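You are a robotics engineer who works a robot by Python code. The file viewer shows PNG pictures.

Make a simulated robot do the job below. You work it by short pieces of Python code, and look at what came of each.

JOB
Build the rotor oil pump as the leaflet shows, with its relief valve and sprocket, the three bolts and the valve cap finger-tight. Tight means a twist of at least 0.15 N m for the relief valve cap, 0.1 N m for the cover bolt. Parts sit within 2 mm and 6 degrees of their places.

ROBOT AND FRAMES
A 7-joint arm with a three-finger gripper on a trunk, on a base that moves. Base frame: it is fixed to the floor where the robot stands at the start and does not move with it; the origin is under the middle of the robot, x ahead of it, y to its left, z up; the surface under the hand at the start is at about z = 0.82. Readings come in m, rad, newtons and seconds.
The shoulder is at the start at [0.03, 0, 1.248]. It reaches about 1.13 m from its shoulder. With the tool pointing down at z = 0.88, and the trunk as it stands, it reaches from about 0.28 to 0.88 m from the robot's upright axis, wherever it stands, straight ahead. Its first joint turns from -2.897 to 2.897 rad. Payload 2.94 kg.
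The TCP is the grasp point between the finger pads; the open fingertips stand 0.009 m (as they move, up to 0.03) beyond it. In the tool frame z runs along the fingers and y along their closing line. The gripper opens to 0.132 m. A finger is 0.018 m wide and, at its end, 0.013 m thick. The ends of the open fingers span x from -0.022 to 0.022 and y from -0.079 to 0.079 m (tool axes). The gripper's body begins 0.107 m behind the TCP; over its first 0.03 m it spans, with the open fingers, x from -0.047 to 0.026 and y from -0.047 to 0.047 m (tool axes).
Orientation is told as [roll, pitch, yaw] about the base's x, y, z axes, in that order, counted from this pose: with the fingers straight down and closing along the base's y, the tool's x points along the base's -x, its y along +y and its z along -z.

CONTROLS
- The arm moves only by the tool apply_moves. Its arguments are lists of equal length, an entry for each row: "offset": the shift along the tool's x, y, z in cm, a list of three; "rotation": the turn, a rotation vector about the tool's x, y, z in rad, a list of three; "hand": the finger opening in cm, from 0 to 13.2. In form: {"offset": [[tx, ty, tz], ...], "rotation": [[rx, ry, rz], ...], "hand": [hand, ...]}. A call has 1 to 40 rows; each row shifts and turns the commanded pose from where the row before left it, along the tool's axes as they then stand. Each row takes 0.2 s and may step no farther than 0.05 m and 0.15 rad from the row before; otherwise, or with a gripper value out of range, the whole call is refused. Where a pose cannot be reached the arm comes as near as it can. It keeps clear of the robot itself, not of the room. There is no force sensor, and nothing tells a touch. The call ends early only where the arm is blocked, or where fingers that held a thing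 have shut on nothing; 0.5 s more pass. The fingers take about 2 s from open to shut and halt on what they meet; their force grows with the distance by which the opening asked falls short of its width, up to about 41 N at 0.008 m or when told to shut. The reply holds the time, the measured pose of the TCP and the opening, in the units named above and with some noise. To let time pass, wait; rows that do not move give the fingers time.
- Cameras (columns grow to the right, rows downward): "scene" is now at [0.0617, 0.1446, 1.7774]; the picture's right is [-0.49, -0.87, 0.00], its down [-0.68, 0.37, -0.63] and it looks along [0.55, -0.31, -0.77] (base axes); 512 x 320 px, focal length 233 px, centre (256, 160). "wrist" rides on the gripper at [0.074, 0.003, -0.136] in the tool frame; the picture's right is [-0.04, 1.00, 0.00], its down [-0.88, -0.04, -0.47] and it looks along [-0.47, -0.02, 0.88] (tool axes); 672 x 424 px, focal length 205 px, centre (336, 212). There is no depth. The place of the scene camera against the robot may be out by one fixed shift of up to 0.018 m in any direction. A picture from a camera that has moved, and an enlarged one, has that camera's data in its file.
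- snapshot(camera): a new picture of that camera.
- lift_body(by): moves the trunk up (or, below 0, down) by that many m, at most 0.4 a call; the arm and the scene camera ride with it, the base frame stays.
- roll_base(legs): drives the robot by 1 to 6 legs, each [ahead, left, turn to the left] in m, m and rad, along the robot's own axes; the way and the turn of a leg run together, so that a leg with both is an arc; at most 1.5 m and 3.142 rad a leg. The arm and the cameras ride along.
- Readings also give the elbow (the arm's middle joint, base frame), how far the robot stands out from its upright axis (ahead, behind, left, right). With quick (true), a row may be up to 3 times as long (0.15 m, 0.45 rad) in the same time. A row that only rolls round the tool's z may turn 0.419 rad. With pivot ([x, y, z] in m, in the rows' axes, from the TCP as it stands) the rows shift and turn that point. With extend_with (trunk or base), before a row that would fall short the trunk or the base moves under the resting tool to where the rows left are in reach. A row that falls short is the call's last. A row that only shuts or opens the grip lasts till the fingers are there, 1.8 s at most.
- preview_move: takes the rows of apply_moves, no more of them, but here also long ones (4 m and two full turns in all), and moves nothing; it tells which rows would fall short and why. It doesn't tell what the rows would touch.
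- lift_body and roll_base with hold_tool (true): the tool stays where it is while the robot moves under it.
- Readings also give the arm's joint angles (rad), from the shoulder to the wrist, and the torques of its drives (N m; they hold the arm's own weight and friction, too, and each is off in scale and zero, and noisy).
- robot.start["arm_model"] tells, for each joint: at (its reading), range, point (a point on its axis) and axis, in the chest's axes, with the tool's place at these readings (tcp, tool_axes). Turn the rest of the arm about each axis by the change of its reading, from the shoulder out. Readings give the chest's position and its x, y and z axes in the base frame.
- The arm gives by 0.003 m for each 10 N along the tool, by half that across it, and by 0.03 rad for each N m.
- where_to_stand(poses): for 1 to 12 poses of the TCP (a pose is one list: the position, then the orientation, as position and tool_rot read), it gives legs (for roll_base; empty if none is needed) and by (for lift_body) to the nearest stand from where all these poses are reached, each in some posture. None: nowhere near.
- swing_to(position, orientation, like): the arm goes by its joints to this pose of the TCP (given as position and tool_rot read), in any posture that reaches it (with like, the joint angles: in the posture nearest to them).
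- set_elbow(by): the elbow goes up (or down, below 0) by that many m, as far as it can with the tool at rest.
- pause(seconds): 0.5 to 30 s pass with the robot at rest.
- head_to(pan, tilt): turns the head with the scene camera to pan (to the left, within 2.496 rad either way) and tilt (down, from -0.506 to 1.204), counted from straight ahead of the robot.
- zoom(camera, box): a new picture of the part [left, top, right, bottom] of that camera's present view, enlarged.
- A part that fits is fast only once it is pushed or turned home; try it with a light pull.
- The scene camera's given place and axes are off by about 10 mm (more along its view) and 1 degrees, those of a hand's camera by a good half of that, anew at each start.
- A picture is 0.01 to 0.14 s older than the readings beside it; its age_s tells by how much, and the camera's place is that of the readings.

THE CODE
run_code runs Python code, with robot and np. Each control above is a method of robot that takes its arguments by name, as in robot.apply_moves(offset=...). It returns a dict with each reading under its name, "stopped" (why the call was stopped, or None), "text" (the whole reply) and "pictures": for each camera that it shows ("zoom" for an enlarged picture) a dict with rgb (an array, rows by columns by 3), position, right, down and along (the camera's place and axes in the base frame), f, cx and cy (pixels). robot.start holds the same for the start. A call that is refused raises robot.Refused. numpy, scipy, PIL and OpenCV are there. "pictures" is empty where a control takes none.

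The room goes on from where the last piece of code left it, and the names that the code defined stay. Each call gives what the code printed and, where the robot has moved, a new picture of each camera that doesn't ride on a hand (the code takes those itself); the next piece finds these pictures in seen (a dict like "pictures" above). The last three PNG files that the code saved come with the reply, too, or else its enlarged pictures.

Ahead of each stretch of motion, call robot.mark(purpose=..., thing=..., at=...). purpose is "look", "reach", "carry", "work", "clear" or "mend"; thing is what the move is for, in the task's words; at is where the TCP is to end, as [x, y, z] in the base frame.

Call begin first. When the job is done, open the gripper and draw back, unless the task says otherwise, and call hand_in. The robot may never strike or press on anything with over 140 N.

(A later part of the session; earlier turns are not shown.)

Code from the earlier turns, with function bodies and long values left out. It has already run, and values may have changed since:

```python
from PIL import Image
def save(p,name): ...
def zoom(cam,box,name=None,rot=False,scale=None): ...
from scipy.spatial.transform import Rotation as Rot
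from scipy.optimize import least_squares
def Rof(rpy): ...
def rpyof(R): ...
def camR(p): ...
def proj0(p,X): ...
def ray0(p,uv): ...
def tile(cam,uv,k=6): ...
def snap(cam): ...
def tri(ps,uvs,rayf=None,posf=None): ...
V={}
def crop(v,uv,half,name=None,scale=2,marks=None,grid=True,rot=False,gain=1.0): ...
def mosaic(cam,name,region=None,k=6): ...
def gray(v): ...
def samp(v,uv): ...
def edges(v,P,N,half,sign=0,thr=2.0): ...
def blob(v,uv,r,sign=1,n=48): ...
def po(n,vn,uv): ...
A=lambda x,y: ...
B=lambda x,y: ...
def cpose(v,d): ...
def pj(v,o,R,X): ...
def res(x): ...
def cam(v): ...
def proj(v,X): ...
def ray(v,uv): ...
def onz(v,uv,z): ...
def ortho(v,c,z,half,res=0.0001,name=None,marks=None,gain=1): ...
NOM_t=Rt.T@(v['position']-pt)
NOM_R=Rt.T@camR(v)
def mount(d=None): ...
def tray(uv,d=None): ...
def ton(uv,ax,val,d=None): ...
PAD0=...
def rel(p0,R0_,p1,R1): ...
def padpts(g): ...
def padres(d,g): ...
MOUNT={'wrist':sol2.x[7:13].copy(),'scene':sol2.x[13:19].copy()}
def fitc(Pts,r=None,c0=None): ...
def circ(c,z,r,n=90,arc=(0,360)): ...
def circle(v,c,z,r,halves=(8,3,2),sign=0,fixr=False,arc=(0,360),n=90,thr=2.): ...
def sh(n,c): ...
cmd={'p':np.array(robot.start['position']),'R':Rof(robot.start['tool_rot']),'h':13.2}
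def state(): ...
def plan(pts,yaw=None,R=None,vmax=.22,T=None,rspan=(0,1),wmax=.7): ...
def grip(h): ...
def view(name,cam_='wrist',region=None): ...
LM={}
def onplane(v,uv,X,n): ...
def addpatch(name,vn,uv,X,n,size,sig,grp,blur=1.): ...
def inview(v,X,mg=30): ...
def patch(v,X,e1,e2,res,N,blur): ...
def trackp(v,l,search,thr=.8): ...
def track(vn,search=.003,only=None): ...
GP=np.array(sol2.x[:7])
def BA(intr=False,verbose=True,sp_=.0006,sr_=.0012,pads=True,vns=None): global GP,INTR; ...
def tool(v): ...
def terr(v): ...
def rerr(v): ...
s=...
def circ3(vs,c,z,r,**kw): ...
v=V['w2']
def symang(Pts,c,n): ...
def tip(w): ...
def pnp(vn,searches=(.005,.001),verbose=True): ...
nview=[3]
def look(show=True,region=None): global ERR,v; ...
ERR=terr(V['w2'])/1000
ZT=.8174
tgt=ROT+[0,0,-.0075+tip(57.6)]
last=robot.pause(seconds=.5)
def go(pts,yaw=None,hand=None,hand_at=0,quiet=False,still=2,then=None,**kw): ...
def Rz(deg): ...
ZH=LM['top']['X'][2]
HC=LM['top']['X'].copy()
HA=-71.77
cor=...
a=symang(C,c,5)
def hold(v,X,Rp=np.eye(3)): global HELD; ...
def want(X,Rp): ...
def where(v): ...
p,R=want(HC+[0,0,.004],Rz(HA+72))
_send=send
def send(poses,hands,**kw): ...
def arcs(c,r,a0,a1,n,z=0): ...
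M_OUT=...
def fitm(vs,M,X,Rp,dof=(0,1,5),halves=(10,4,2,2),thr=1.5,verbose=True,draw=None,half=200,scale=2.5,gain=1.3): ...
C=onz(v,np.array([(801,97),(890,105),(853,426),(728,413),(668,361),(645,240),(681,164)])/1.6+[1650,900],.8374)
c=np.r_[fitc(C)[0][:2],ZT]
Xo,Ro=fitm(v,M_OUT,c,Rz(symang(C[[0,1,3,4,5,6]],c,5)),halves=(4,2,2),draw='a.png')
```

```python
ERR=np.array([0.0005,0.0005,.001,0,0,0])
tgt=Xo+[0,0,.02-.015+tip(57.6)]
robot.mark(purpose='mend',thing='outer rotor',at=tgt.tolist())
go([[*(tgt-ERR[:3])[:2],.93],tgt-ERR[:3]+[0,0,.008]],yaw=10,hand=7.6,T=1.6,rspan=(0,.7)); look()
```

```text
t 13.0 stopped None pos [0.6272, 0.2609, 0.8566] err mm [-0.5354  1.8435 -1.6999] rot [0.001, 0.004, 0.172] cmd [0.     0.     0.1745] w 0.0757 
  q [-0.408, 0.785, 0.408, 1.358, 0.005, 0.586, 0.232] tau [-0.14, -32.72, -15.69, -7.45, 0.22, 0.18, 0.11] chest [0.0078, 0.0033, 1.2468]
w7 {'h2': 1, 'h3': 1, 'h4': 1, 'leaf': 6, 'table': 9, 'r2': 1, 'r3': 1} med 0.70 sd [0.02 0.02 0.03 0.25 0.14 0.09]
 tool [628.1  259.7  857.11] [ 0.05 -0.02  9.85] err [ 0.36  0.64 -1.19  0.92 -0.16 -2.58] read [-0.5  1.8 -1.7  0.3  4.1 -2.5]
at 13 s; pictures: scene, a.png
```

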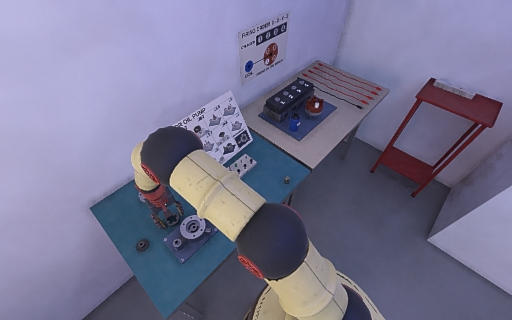

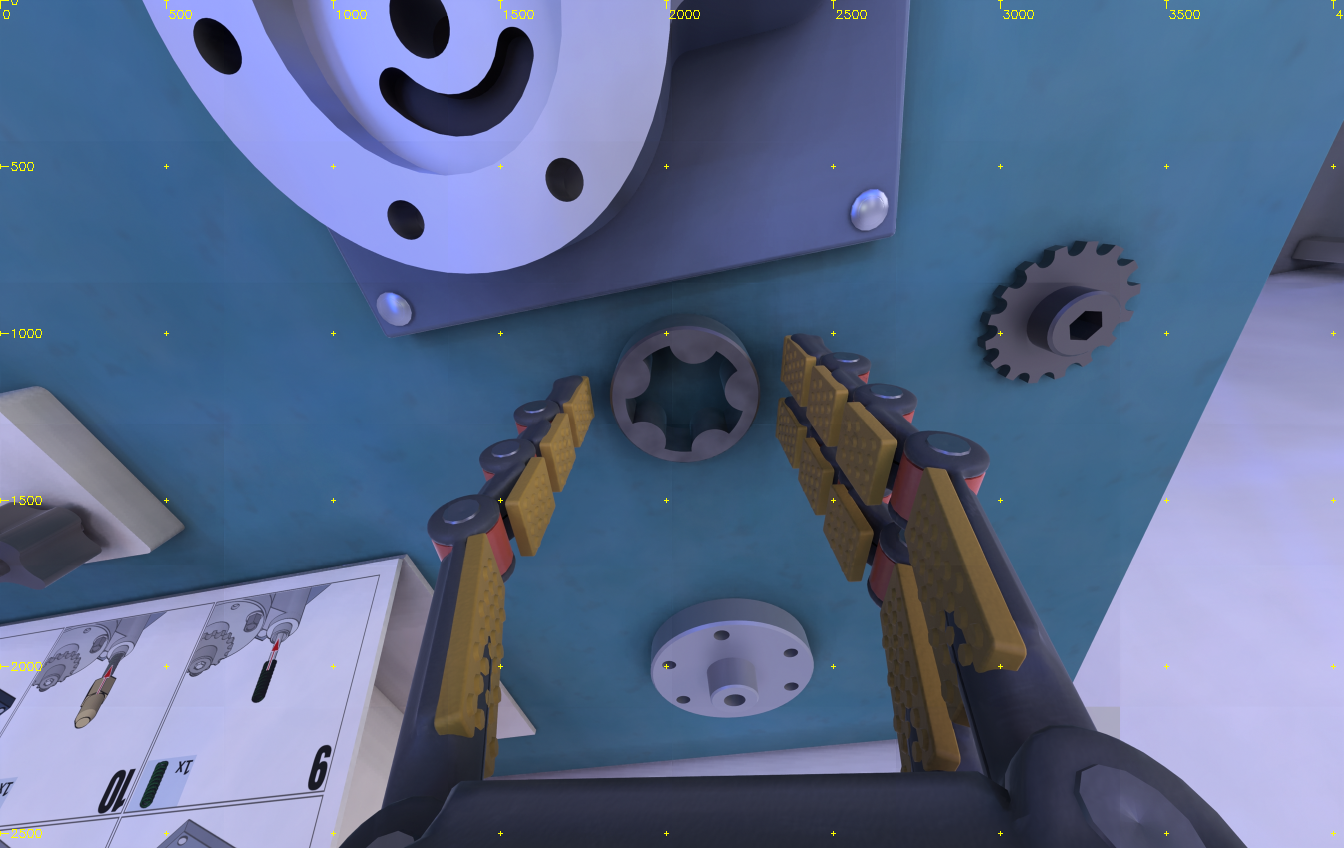

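```python
Xo,Ro=fitm(v,M_OUT,Xo,Ro)
go(tgt-ERR[:3],T=.4,then=0); look(False); vg=v
Xo,Ro=fitm(v,M_OUT,Xo,Ro); hold(v,Xo,Ro); fitm(v,M_OUT,Xo,Ro,dof=range(6))
a=crop(v,(2050,1200),(400,250),None,1.6,gain=1.3)
robot.mark(purpose='carry',thing='outer rotor',at=[HC[0],HC[1],ZH-.011+HELD[0][2]])
go(cmd['p']+[0,0,.015],T=.6); look(False); X,Rp=where(v); fitm(v,M_OUT,X,Rp,dof=range(6))
b=crop(v,(2050,1200),(400,250),None,1.6,gain=1.3); Image.fromarray(np.vstack([a,b])).save('a.png')
```

```text
fit [628.24 259.57 817.4 ] tilt [0. 0.] yaw 0.63 inl 104/105 med 0.09 sd [0.01 0.01 0.55]
t 15.2 stopped None pos [0.6284, 0.2599, 0.8514] err mm [ 0.5283  0.9858 -1.087 ] rot [-0.002, 0.005, 0.172] cmd [0.     0.     0.1745] w 0.0569 
  q [-0.408, 0.796, 0.408, 1.349, 0.002, 0.586, 0.234] tau [0.05, -33.43, -15.47, -7.26, -0.09, 0.01, 0.18] chest [0.0078, 0.0033, 1.2468]
w8 {'h2': 1, 'h3': 1, 'h4': 1, 'leaf': 6, 'table': 8, 'r2': 1, 'r3': 1} med 0.43 sd [0.02 0.02 0.02 0.16 0.12 0.09]
 tool [629.   259.13 851.4 ] [-0.1   0.18  9.89] err [ 1.12  0.21 -1.09 -2.34  2.76 -1.89] read [ 0.5  1.  -1.1 -2.8  4.6 -2.5]
fit [628.   258.92 817.4 ] tilt [0. 0.] yaw 0.75 inl 104/105 med 0.09 sd [0.01 0.01 0.55]
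held at [ 0.91  0.02 34.  ] axis [    3.1    -1.8 -1000. ]
fit [628.06 258.92 817.29] tilt [-0.4  0.1] yaw 0.74 inl 104/105 med 0.09 sd [0.08 0.04 0.1  2.05 2.15 0.76]
t 16.3 stopped None pos [0.6292, 0.2594, 0.8663] err mm [ 1.3283  0.4858 -1.187 ] rot [-0.001, 0.008, 0.173] cmd [0.     0.     0.1745] w 0.0569 
  q [-0.408, 0.771, 0.405, 1.363, 0.0, 0.604, 0.236] tau [-0.83, -33.46, -16.3, -7.94, 0.07, 0.17, 0.17] chest [0.0082, 0.0034, 1.2468]
w9 {'h2': 1, 'h3': 1, 'h4': 1, 'leaf': 7, 'table': 8, 'r2': 1, 'r3': 1} med 0.53 sd [0.02 0.03 0.04 0.29 0.15 0.08]
 tool [629.17 258.76 866.12] [-0.13  0.21  9.87] err [ 1.3  -0.15 -1.37 -2.9   3.19 -2.26] read [ 1.3  0.5 -1.2 -2.4  7.7 -1.5]
part [628.16 258.53 832.12] tilt mrad [0.4 0.6] yaw 0.72
fit [628.19 258.53 832.05] tilt [0.2 0.9] yaw 0.72 inl 104/105 med 0.09 sd [0.08 0.04 0.1  2.07 2.12 0.76]
at 16 s; pictures: scene, a.png
```

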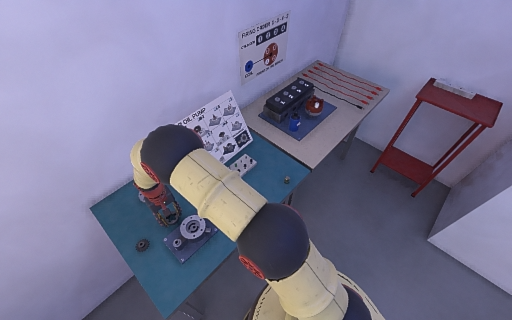

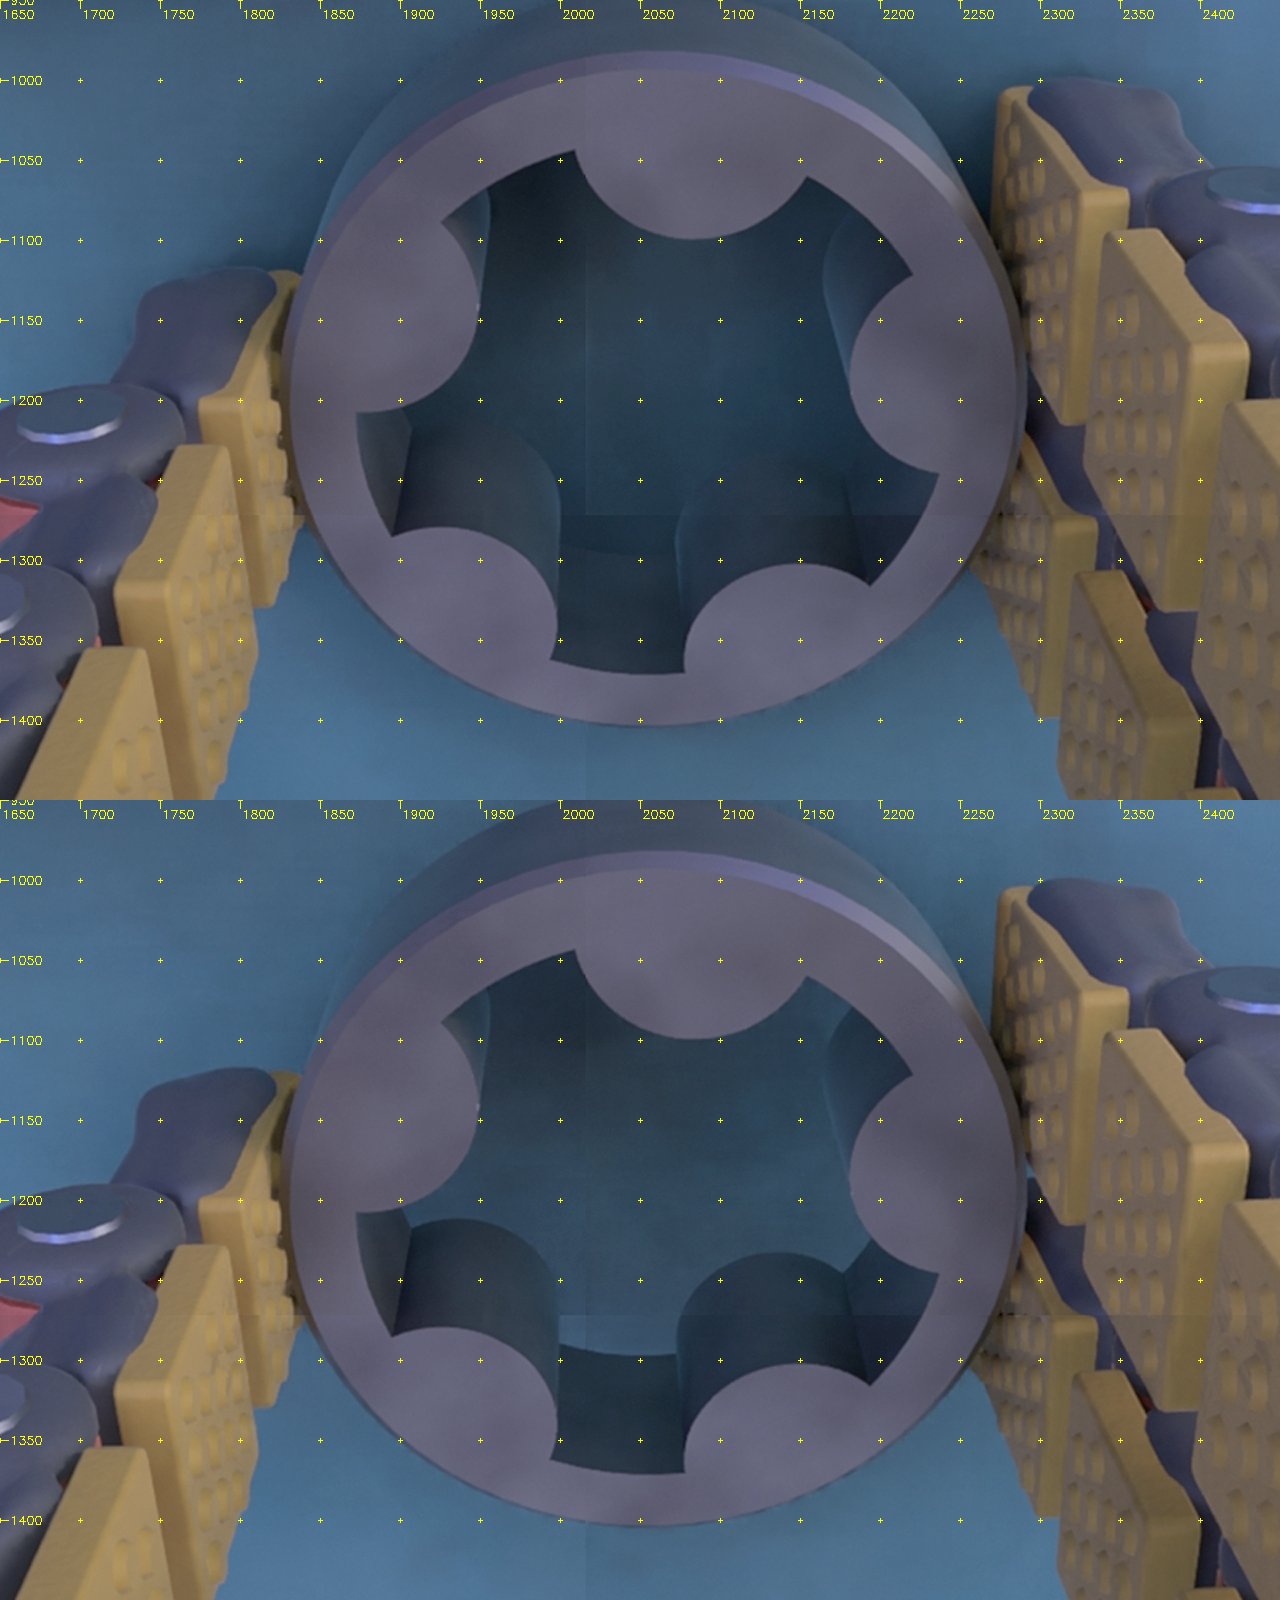

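```python
p,R=want(HC+[0,0,.004],Rz(HA+72))
go([[*cmd['p'][:2],.938],[*p[:2],.938],p],R=R,vmax=.12); look(); X,Rp=where(v); X,Rp=fitm(v,M_OUT,X,Rp,dof=range(6)); print(HC)
```

```text
t 19.4 stopped None pos [0.5313, 0.1947, 0.9106] err mm [-2.2704  2.6249 -2.2197] rot [-0.001, 0.003, 0.164] cmd [ 0.0005 -0.0005  0.1659] w 0.0569 
  q [-0.367, 0.473, 0.517, 1.691, 0.0, 0.459, 0.204] tau [-0.12, -26.91, -14.81, -6.63, 0.2, 0.19, 0.1] chest [0.0052, 0.004, 1.2462]
w10 {'h0': 1, 'h1': 1, 'valve': 1, 'top': 1, 'leaf': 16, 'table': 32, 'r0': 1, 'r1': 1, 'r3': 1} med 0.68 sd [0.02 0.03 0.03 0.12 0.12 0.05]
 tool [532.78 193.27 911.5 ] [-0.09  0.02  9.34] err [-0.79  1.19 -1.32 -2.27  0.57 -2.88] read [-2.3  2.6 -2.2 -2.1  3.2 -1.9]
part [531.87 193.09 877.5 ] tilt mrad [-2.6 -0.6] yaw 0.19
fit [531.9  193.08 877.45] tilt [-3.8  0.1] yaw 0.17 inl 99/105 med 0.15 sd [0.1  0.05 0.12 2.55 2.59 0.99]
[0.5339 0.1917 0.8735]
at 19 s; pictures: scene, a.png
```

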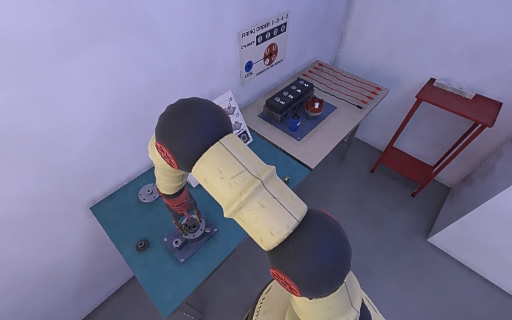

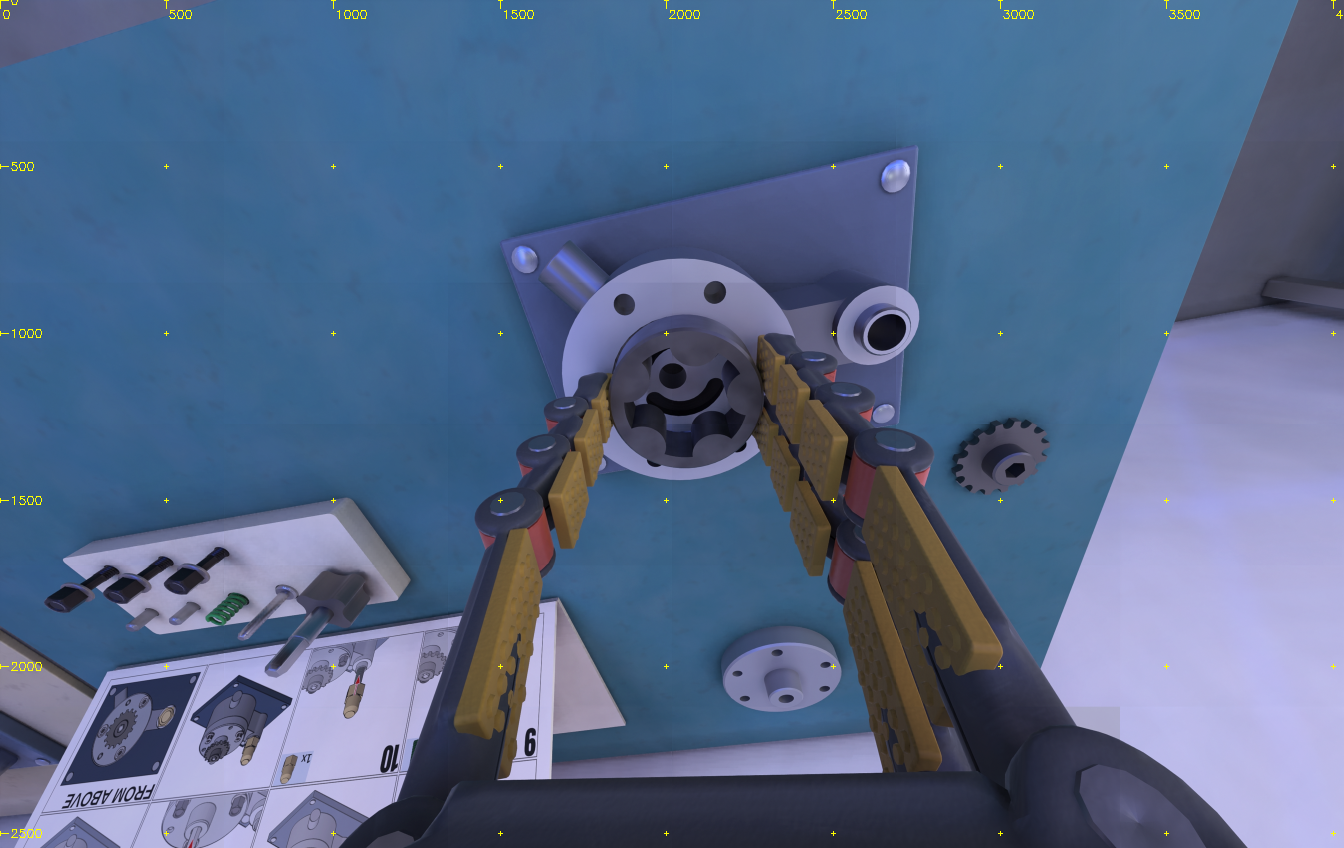

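```python
def nudge(Xnow,Xdes,Rnow=None,Rdes=None,T=.4,**kw):
    p,R=tool(v); dR=np.eye(3) if Rdes is None else Rdes@Rnow.T
    p1=np.array(Xdes)+dR@(p-Xnow)
    return go(v['cmd'][0]+p1-p,R=dR@v['cmd'][1],T=T,**kw)
nudge(X,HC+[0,0,.001]); look(False); X,Rp=where(v); X,Rp=fitm(v,M_OUT,X,Rp,dof=range(6),draw='a.png',half=300,scale=1.5); print((X-HC)*1000)
```

```text
t 20.3 stopped None pos [0.5343, 0.1923, 0.9087] err mm [-1.2423  1.5836 -1.1265] rot [-0.001, 0.003, 0.164] cmd [ 0.0005 -0.0005  0.1659] w 0.0569 
  q [-0.361, 0.48, 0.517, 1.684, 0.0, 0.459, 0.197] tau [-0.49, -27.79, -14.49, -6.05, -0.01, 0.08, 0.15] chest [0.0055, 0.004, 1.2462]
w11 {'h0': 1, 'h1': 1, 'valve': 1, 'top': 1, 'leaf': 16, 'table': 35, 'r0': 1, 'r1': 1, 'r3': 1} med 0.80 sd [0.02 0.03 0.03 0.13 0.12 0.05]
 tool [535.94 191.21 909.42] [-0.07 -0.02  9.34] err [ 0.4   0.49 -0.41 -1.72 -0.09 -2.91] read [-1.2  1.6 -1.1 -2.1  3.2 -1.9]
part [535.05 191.05 875.42] tilt mrad [-3.3 -1.2] yaw 0.19
fit [535.07 191.04 875.36] tilt [-3.1 -0.7] yaw 0.19 inl 98/105 med 0.13 sd [0.09 0.04 0.11 2.36 2.4  0.92]
[ 1.1999 -0.6761  1.9007]
at 20 s; pictures: scene, a.png
```

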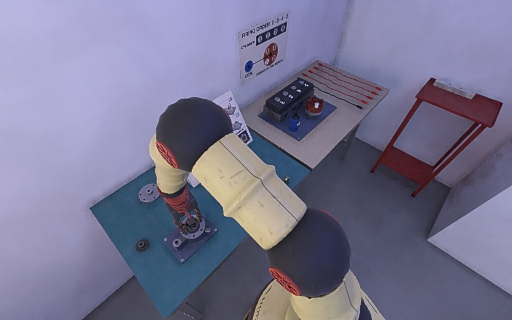

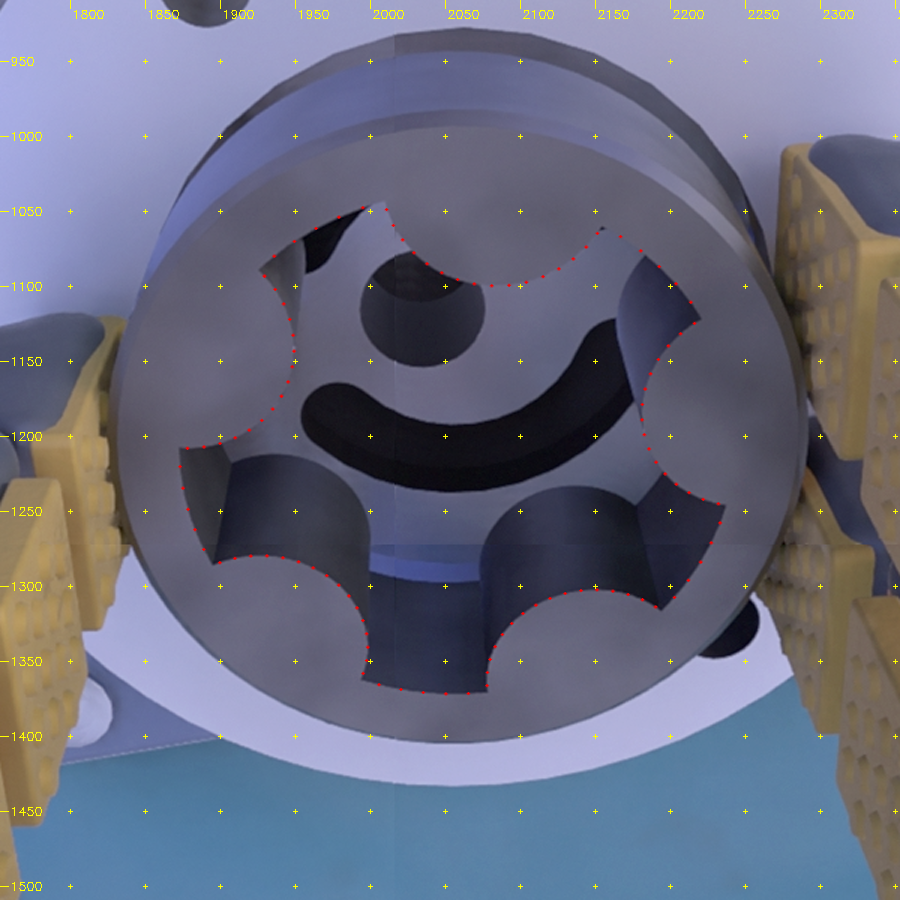

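```python
def feed(X,Xd,depth,T=1.2,zl=.0005,**kw):
    d=np.array(Xd)-X; p=v['cmd'][0]
    return go([p+d+[0,0,zl],p+d-[0,0,depth]],T=T,**kw)
feed(X,HC,.004,zl=.001); look(False); X,Rp=where(v); X,Rp=fitm(v,M_OUT,X,Rp,dof=range(6),draw='a.png',half=300,scale=1.5); print((X-HC)*1000)
```

```text
t 22.0 stopped None pos [0.5342, 0.192, 0.9053] err mm [-0.1424  0.6075  1.3742] rot [0.001, 0.001, 0.164] cmd [ 0.0005 -0.0005  0.1659] w 0.0569 
  q [-0.363, 0.489, 0.52, 1.677, 0.003, 0.454, 0.195] tau [-0.03, -23.69, -13.51, -6.68, -0.02, -0.7, 0.14] chest [0.0048, 0.0031, 1.2472]
w12 {'h0': 1, 'h1': 1, 'valve': 1, 'top': 1, 'leaf': 15, 'table': 32, 'r0': 1, 'r1': 1, 'r3': 1} med 0.84 sd [0.02 0.03 0.03 0.13 0.12 0.06]
 tool [534.68 191.86 905.58] [-0.02 -0.07  9.37] err [ 0.34  0.47  1.66 -0.73 -0.77 -2.34] read [-0.1  0.6  1.4  0.2  1.6 -1.9]
part [533.82 191.73 871.58] tilt mrad [-4.  -2.2] yaw 0.23
fit [533.85 191.72 871.52] tilt [-4.7 -1. ] yaw 0.20 inl 105/105 med 0.13 sd [0.09 0.04 0.11 2.31 2.54 0.94]
[-0.0211  0.0022 -1.9387]
at 22 s; pictures: scene, a.png
```

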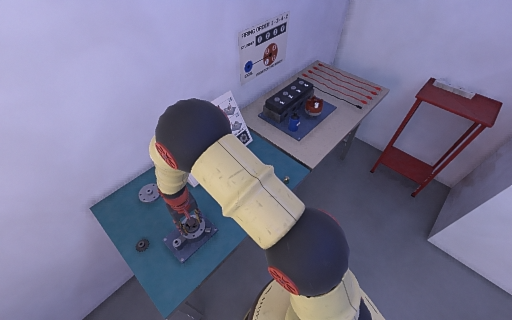

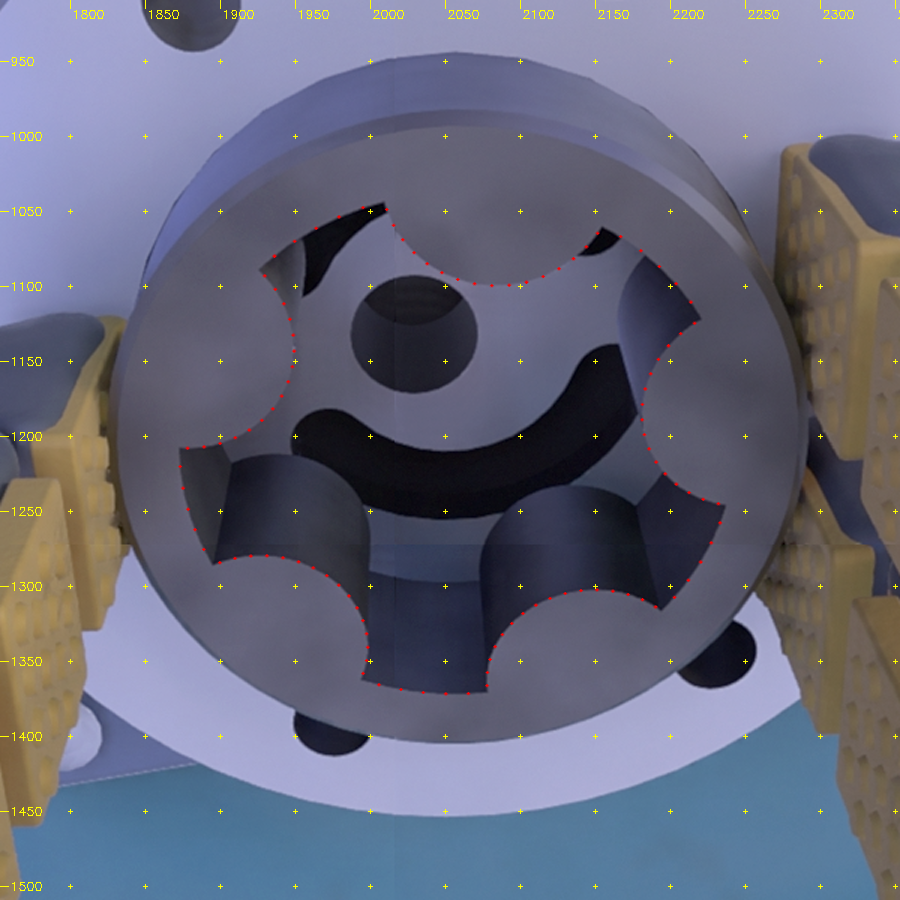

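```python
def slook(region=(90,100,320,290)):
    global s
    n='s%d'%(nview[0]-1); s=view(n,'scene',region); pnp(n); return s
slook(); p,R=tool(v)
def padw(v,w):
    p,R=tool(v); Q=padpts(GP); dy=(131.8-w)/2000*.993; dz=tip(w)-GP[4]
    return np.vstack([p+(Q[k]+[0,dy*(1 if k=='T' else -1),dz])@R.T for k in Q])
crop(s,proj(s,HC+[0,0,.02]),(110,80),'a.png',6,proj(s,padw(v,56.9)),gain=1.3)
W=padw(V['w0'],131.8); a=crop(V['s0'],proj(V['s0'],W[:6]).mean(0),45,None,7,proj(V['s0'],W),gain=1.3); b=crop(V['s0'],proj(V['s0'],W[6:]).mean(0),45,None,7,proj(V['s0'],W),gain=1.3); Image.fromarray(np.hstack([a,b])).save('b.png')
crop(v,(2050,1200),(340,220),'c.png',2,proj(v,padw(v,56.9)),gain=1.3)
```

```text
s12 {'h0': 1, 'h1': 1, 'h4': 1, 'valve': 1, 'top': 1, 'leaf': 10, 'table': 24, 'r1': 1, 'r3': 1} med 0.20 sd [0.58 0.72 0.56 0.67 0.71 0.27]
at 22 s; pictures: a.png, b.png, c.png
```

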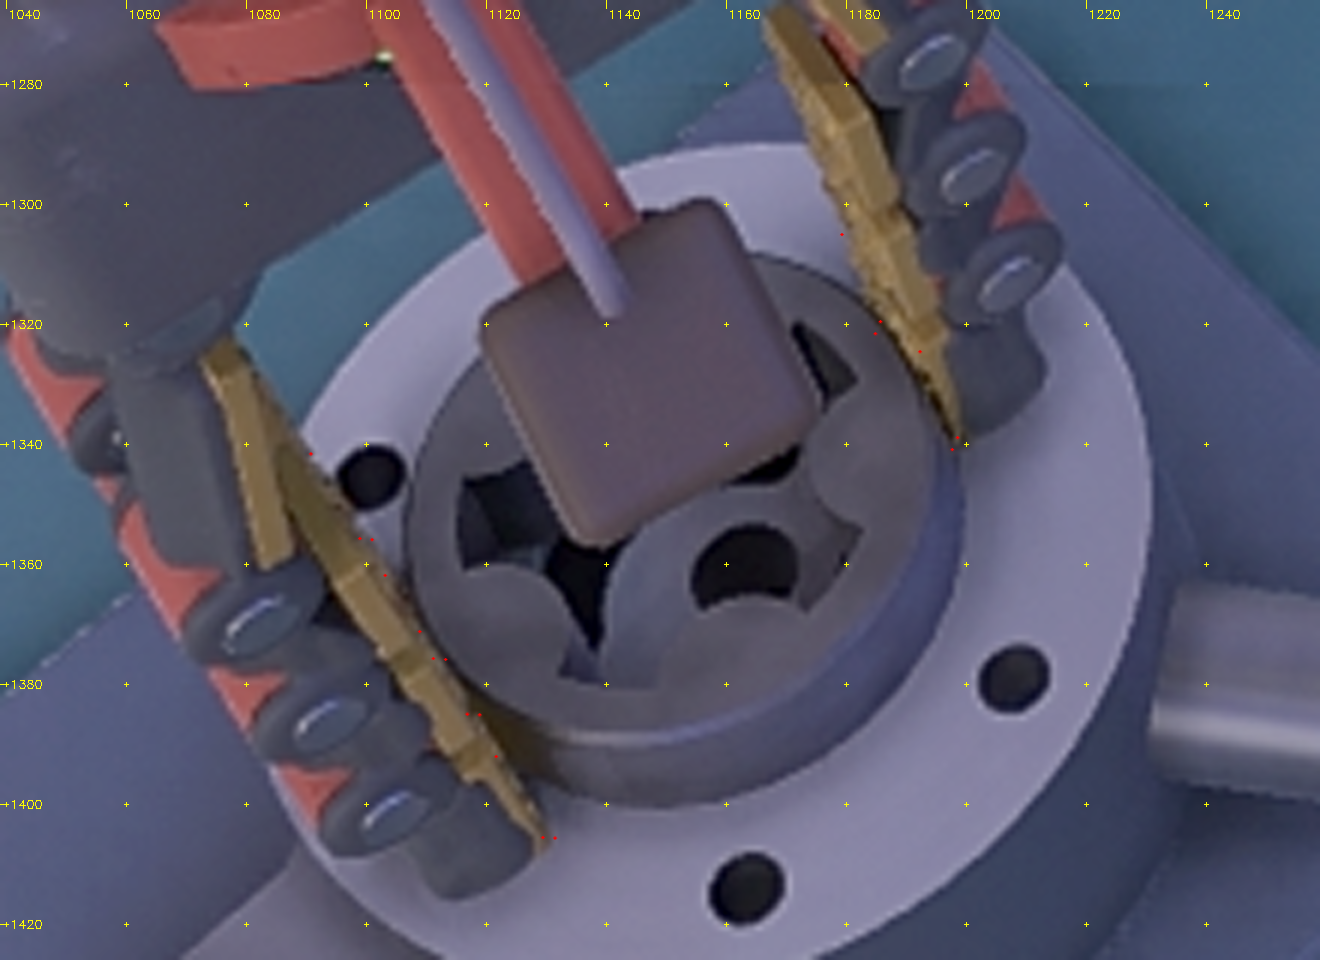

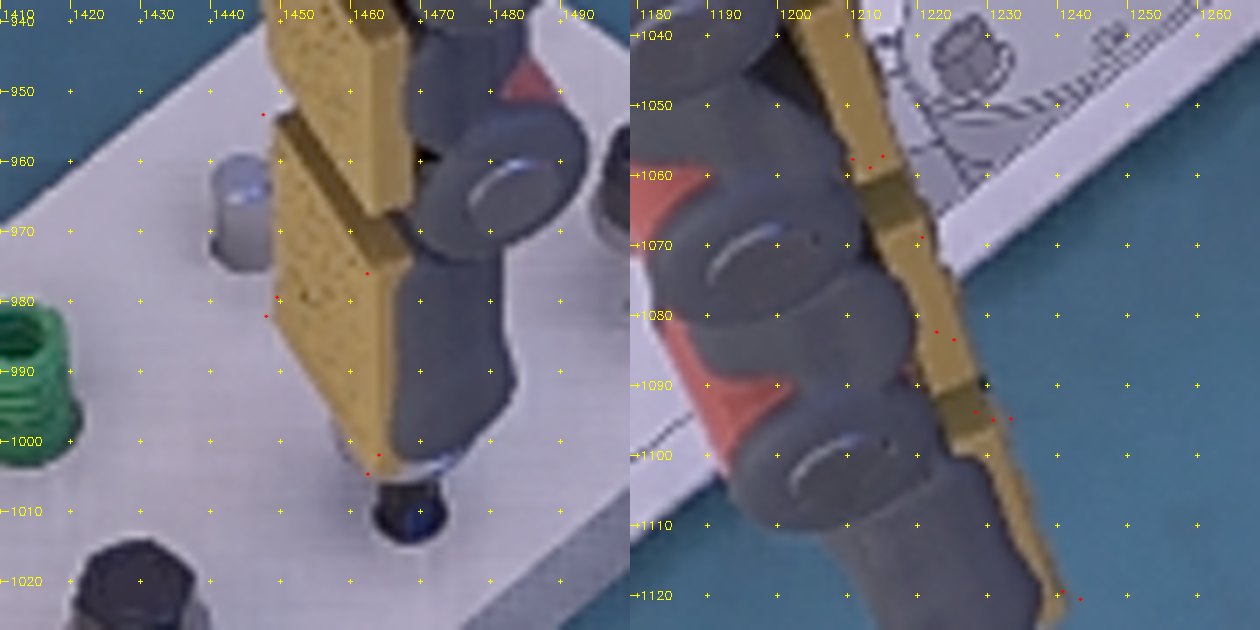

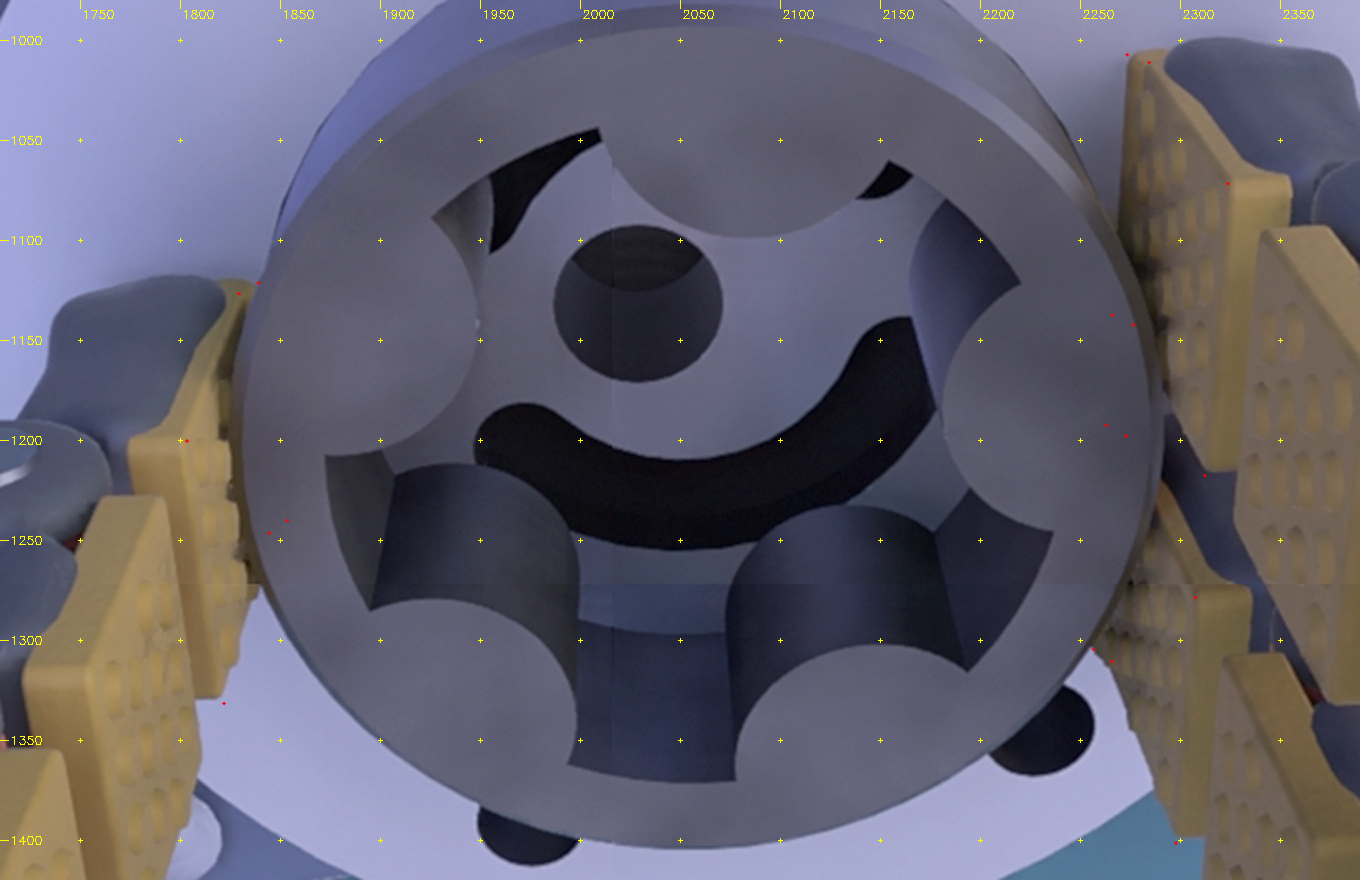

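```python
vtouch=v
robot.mark(purpose='clear',thing='outer rotor',at=(cmd['p']+[0,0,.004]).tolist())
r=send([(cmd['p']+[0,0,.002],cmd['R']),(cmd['p']+[0,0,.002],cmd['R']),(cmd['p']+[0,0,.004],cmd['R']),(cmd['p']+[0,0,.004],cmd['R'])],[0,6.6,6.6,6.6]); state()
look(False); X,Rp=fitm(v,M_OUT,HC-[0,0,.011],Rz(.2),dof=range(6),halves=(20,10,4,2,2),draw='a.png',half=300,scale=1.5); print((X-HC)*1000)
```

```text
t 23.6 stopped None pos [0.5338, 0.1933, 0.9072] err mm [-0.5424  1.9075 -0.7258] rot [-0.001, 0.003, 0.164] cmd [ 0.0005 -0.0005  0.1659] w 0.0655 
  q [-0.363, 0.483, 0.518, 1.681, 0.002, 0.457, 0.197] tau [-0.13, -26.25, -14.1, -5.71, 0.07, 0.18, 0.11] chest [0.0065, 0.0027, 1.2469]
w13 {'h0': 1, 'h1': 1, 'h3': 1, 'h4': 1, 'valve': 1, 'top': 1, 'leaf': 14, 'table': 35, 'r0': 1, 'r1': 1, 'r2': 1} med 0.76 sd [0.02 0.03 0.03 0.13 0.12 0.05]
 tool [534.87 191.8  907.32] [-0.07  0.04  9.38] err [ 0.53  0.4  -0.61 -1.98  0.97 -2.25] read [-0.5  1.9 -0.7 -2.1  3.2 -1.9]
fit [533.88 191.96 862.23] tilt [-1.1 -0.8] yaw 0.33 inl 101/105 med 0.15 sd [0.1  0.05 0.12 2.58 2.67 0.86]
[  0.0115   0.2411 -11.2257]
at 24 s; pictures: scene, a.png
```

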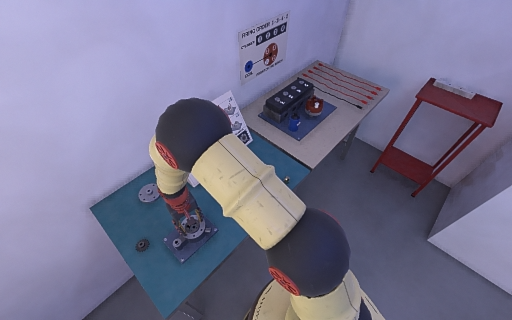

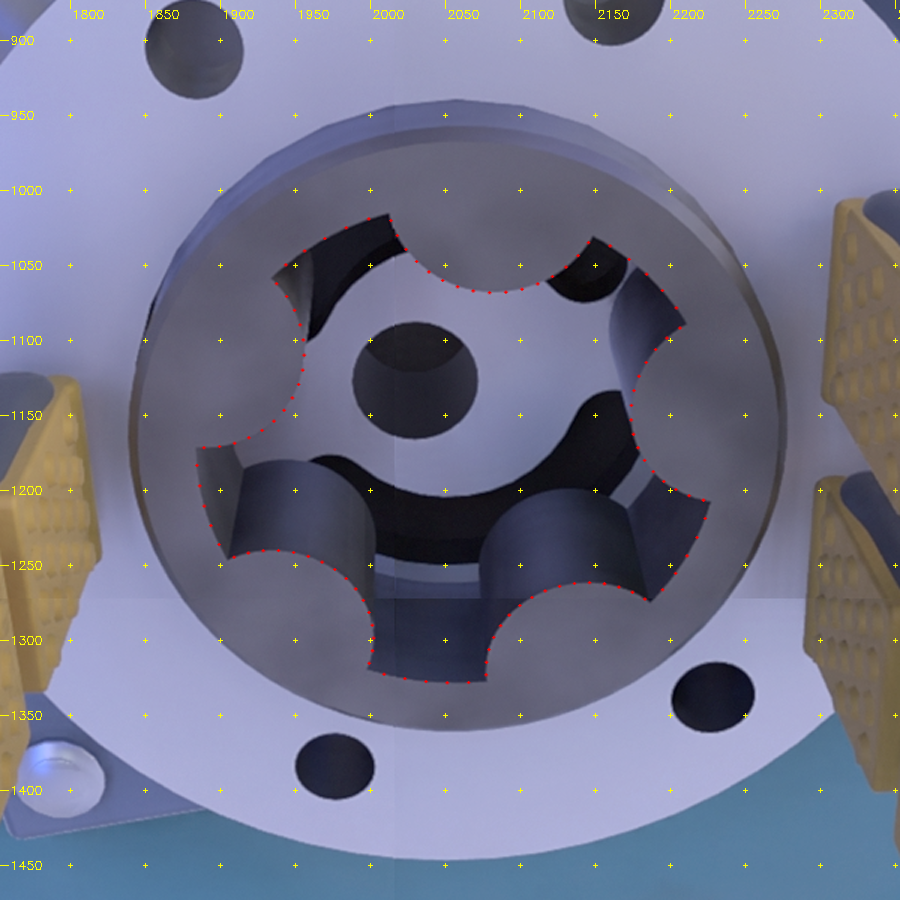

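```python
OUT=(X.copy(),Rp.copy())
def padres(d,g):
    o,R=mount(d); Q=padpts(g)
    r=[(pj(V['w0'],o,R,Q[k])-np.array(PAD0[k])).ravel()/2.5 for k in Q]
    r.append([(g[1]-.009)/.0003,(g[0]-.013)/.0001,(g[4]-.0082)/.0003,(g[5]-.0672)/.0003,(g[6]-.066)/.0003])
    return np.concatenate(r)
def prep():
    global NOM_t,NOM_R
    ws=[v_ for v_ in V.values() if v_['cam']=='wrist']
    for v_ in ws:
        if 'pic' not in v_: v_['pic']=(v_['position'].copy(),camR(v_))
    mt,mR=mount()
    T=np.array([Rof(v_['read']['tool_rot']).T@(v_['pic'][0]-v_['read']['position']) for v_ in ws]); NOM_t=T.mean(0)
    NOM_R=Rot.from_matrix([Rof(v_['read']['tool_rot']).T@v_['pic'][1] for v_ in ws]).mean().as_matrix()
    MOUNT['wrist']=np.r_[NOM_R.T@(mt-NOM_t),Rot.from_matrix(NOM_R.T@mR).as_rotvec()]
    for v_ in ws:
        Rr=Rof(v_['read']['tool_rot']); v_['position']=(v_['pic'][0]+v_['read']['position']+Rr@NOM_t)/2
        R=Rot.from_matrix([v_['pic'][1],Rr@NOM_R]).mean().as_matrix(); v_['right'],v_['down'],v_['along']=R.T
for n in('r0','r1','r2','r3'): LM[n]['sig']=3.
def world():
    global ZH,HC,HA,ZT
    HC=np.mean([LM[n]['X'] for n in('h0','h2','h4')],0); ZH=HC[2]; d=LM['h2']['X']-HC; HA=np.degrees(np.arctan2(d[1],d[0]))
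    ZT=np.median([l['X'][2] for l in LM.values() if l.get('grp')=='table' and len(l['obs'])>=3]); print('HC',HC*1000,'HA',HA,'ZT',ZT,'bolt r',np.linalg.norm(d)*1000,'mount',mount()[0]*1000)
prep(); x=BA(verbose=2,sp_=.001,sr_=.003); world()
print('tip at 57:',(tool(vtouch)[0][2]-ZH)*1000)
for n in V:
    if V[n]['cam']=='wrist': print(n,np.round(terr(V[n]),2),np.round(terr(V[n])-rerr(V[n]),1))
crop(V['w13'],(700,1780),(600,330),'a.png',1.15)
```

```text
mount w [-4.4725 -1.4183 12.3845 -8.4042 -2.5632  1.2658] sd [0.1916 0.2264 0.5595 0.8275 1.023  0.9649] 
 s [-12.568    0.5674   4.7808  -2.2567  -4.1472  -3.7249] 
 intr [-0.  0. -0.  0.  0.  0. -0. -0.] [0. 0. 0. 0. 0. 0. 0. 0.] 
 pad [ 13.009    8.9385 -16.1984   6.4764   8.1879  67.2562  66.1292] cost 16.828587698681186 med 0.43622735510779825
w0 146 d [-0.79  0.99  0.64 -0.48  1.02 -2.61] med 0.32
s0 90 d [-0.06  0.06 -0.02  0.01 -0.02  0.05] med 0.39
w1 85 d [ 0.02  0.19  0.16  1.02 -0.93 -1.75] med 0.63
w2 45 d [-0.52  0.06 -0.98 -4.31  1.69  6.91] med 0.59
s2 78 d [ 0.1  -0.19  0.1   0.14  0.08  0.08] med 0.17
w3 17 d [-0.23  0.46  0.26 -0.02  0.34 -1.55] med 0.42
w4 18 d [-0.75  0.17  0.06  0.64 -0.82 -1.57] med 0.50
w5 18 d [-0.21  0.55  0.27  0.83 -1.36 -1.18] med 0.44
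w6 55 d [ 2.14  1.32 -0.41  2.5  -2.16  8.82] med 0.83
w7 20 d [-0.44 -0.26  0.18  0.22 -1.49 -1.57] med 0.69
w8 19 d [-0.15 -0.4  -0.17  0.41  0.16 -0.6 ] med 0.53
w9 20 d [-0.62 -0.61  0.12 -0.04 -1.68 -1.59] med 0.32
w10 55 d [ 0.59 -0.73  0.23 -0.84  0.9  -1.36] med 0.48
w11 58 d [ 1.06 -0.75 -0.09  0.05 -0.4  -1.56] med 0.49
w12 54 d [-0.09  0.24  0.09 -1.1   1.12 -0.7 ] med 0.46
s12 41 d [-0.    0.18 -0.09 -0.1  -0.01  0.04] med 0.59
w13 58 d [-0.06 -1.28 -0.34  0.73  0.5  -0.87] med 0.42
table z 0.8186152235951057 top z 0.8747008275392795
HC [532.2663 191.9445 874.6985] HA -71.84371646032187 ZT 0.8186139619014924 bolt r 40.013761150751506 mount [  69.3912   -1.9345 -124.5331]
tip at 57: 30.438103608562137
w0 [-0.76  0.55  0.48  0.13  0.76 -3.59] [-0.8  0.6  0.5  0.1  0.8 -3.6]
w1 [-1.79 -0.22  2.77  0.68  0.23 -3.9 ] [-0.4  0.5  0.4  0.5 -0.8 -2. ]
w2 [ 1.54 -0.92  1.92 -4.19  0.88  1.6 ] [ 0.2 -0.2 -1.2 -4.2  0.9  7.8]
w3 [-0.61 -0.93  1.46 -0.15  0.94 -6.96] [-0.5  0.5  0.6 -0.1  0.9 -0.8]
w4 [-0.99 -1.07  1.34  0.68 -0.54 -6.94] [-0.9  0.2  0.5  0.7 -0.5 -0.7]
w5 [-0.87 -1.11  1.54 -1.22  1.04 -7.32] [-0.1  0.7  1.2  0.2 -1.4 -1.1]
w6 [ 64.63  54.01  40.74   2.64  -8.45 121.53] [ 2.4  2.4 -0.8  1.4 -1.2  7.9]
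w7 [-0.31  0.9  -1.67  1.27  2.73 -3.43] [ 0.2 -0.9  0.   1.  -1.4 -0.9]
w8 [ 0.44  0.47 -1.55 -1.94  5.6  -2.71] [-0.1 -0.5 -0.5  0.9  1.  -0.2]
w9 [ 0.61  0.09 -1.85 -2.59  6.04 -3.11] [-0.7 -0.4 -0.7 -0.2 -1.7 -1.6]
w10 [-1.57  1.56 -1.81 -2.09  3.4  -3.74] [ 0.7 -1.1  0.4 -0.   0.2 -1.8]
w11 [-0.38  0.84 -0.86 -1.69  3.   -3.72] [ 0.9 -0.7  0.3  0.4 -0.2 -1.8]
w12 [-0.44  0.82  1.21 -0.71  2.33 -3.18] [-0.3  0.2 -0.2 -0.9  0.8 -1.3]
w13 [-0.26  0.76 -1.06 -1.73  3.84 -3.08] [ 0.3 -1.1 -0.3  0.3  0.6 -1.2]
at 24 s; pictures: a.png
```

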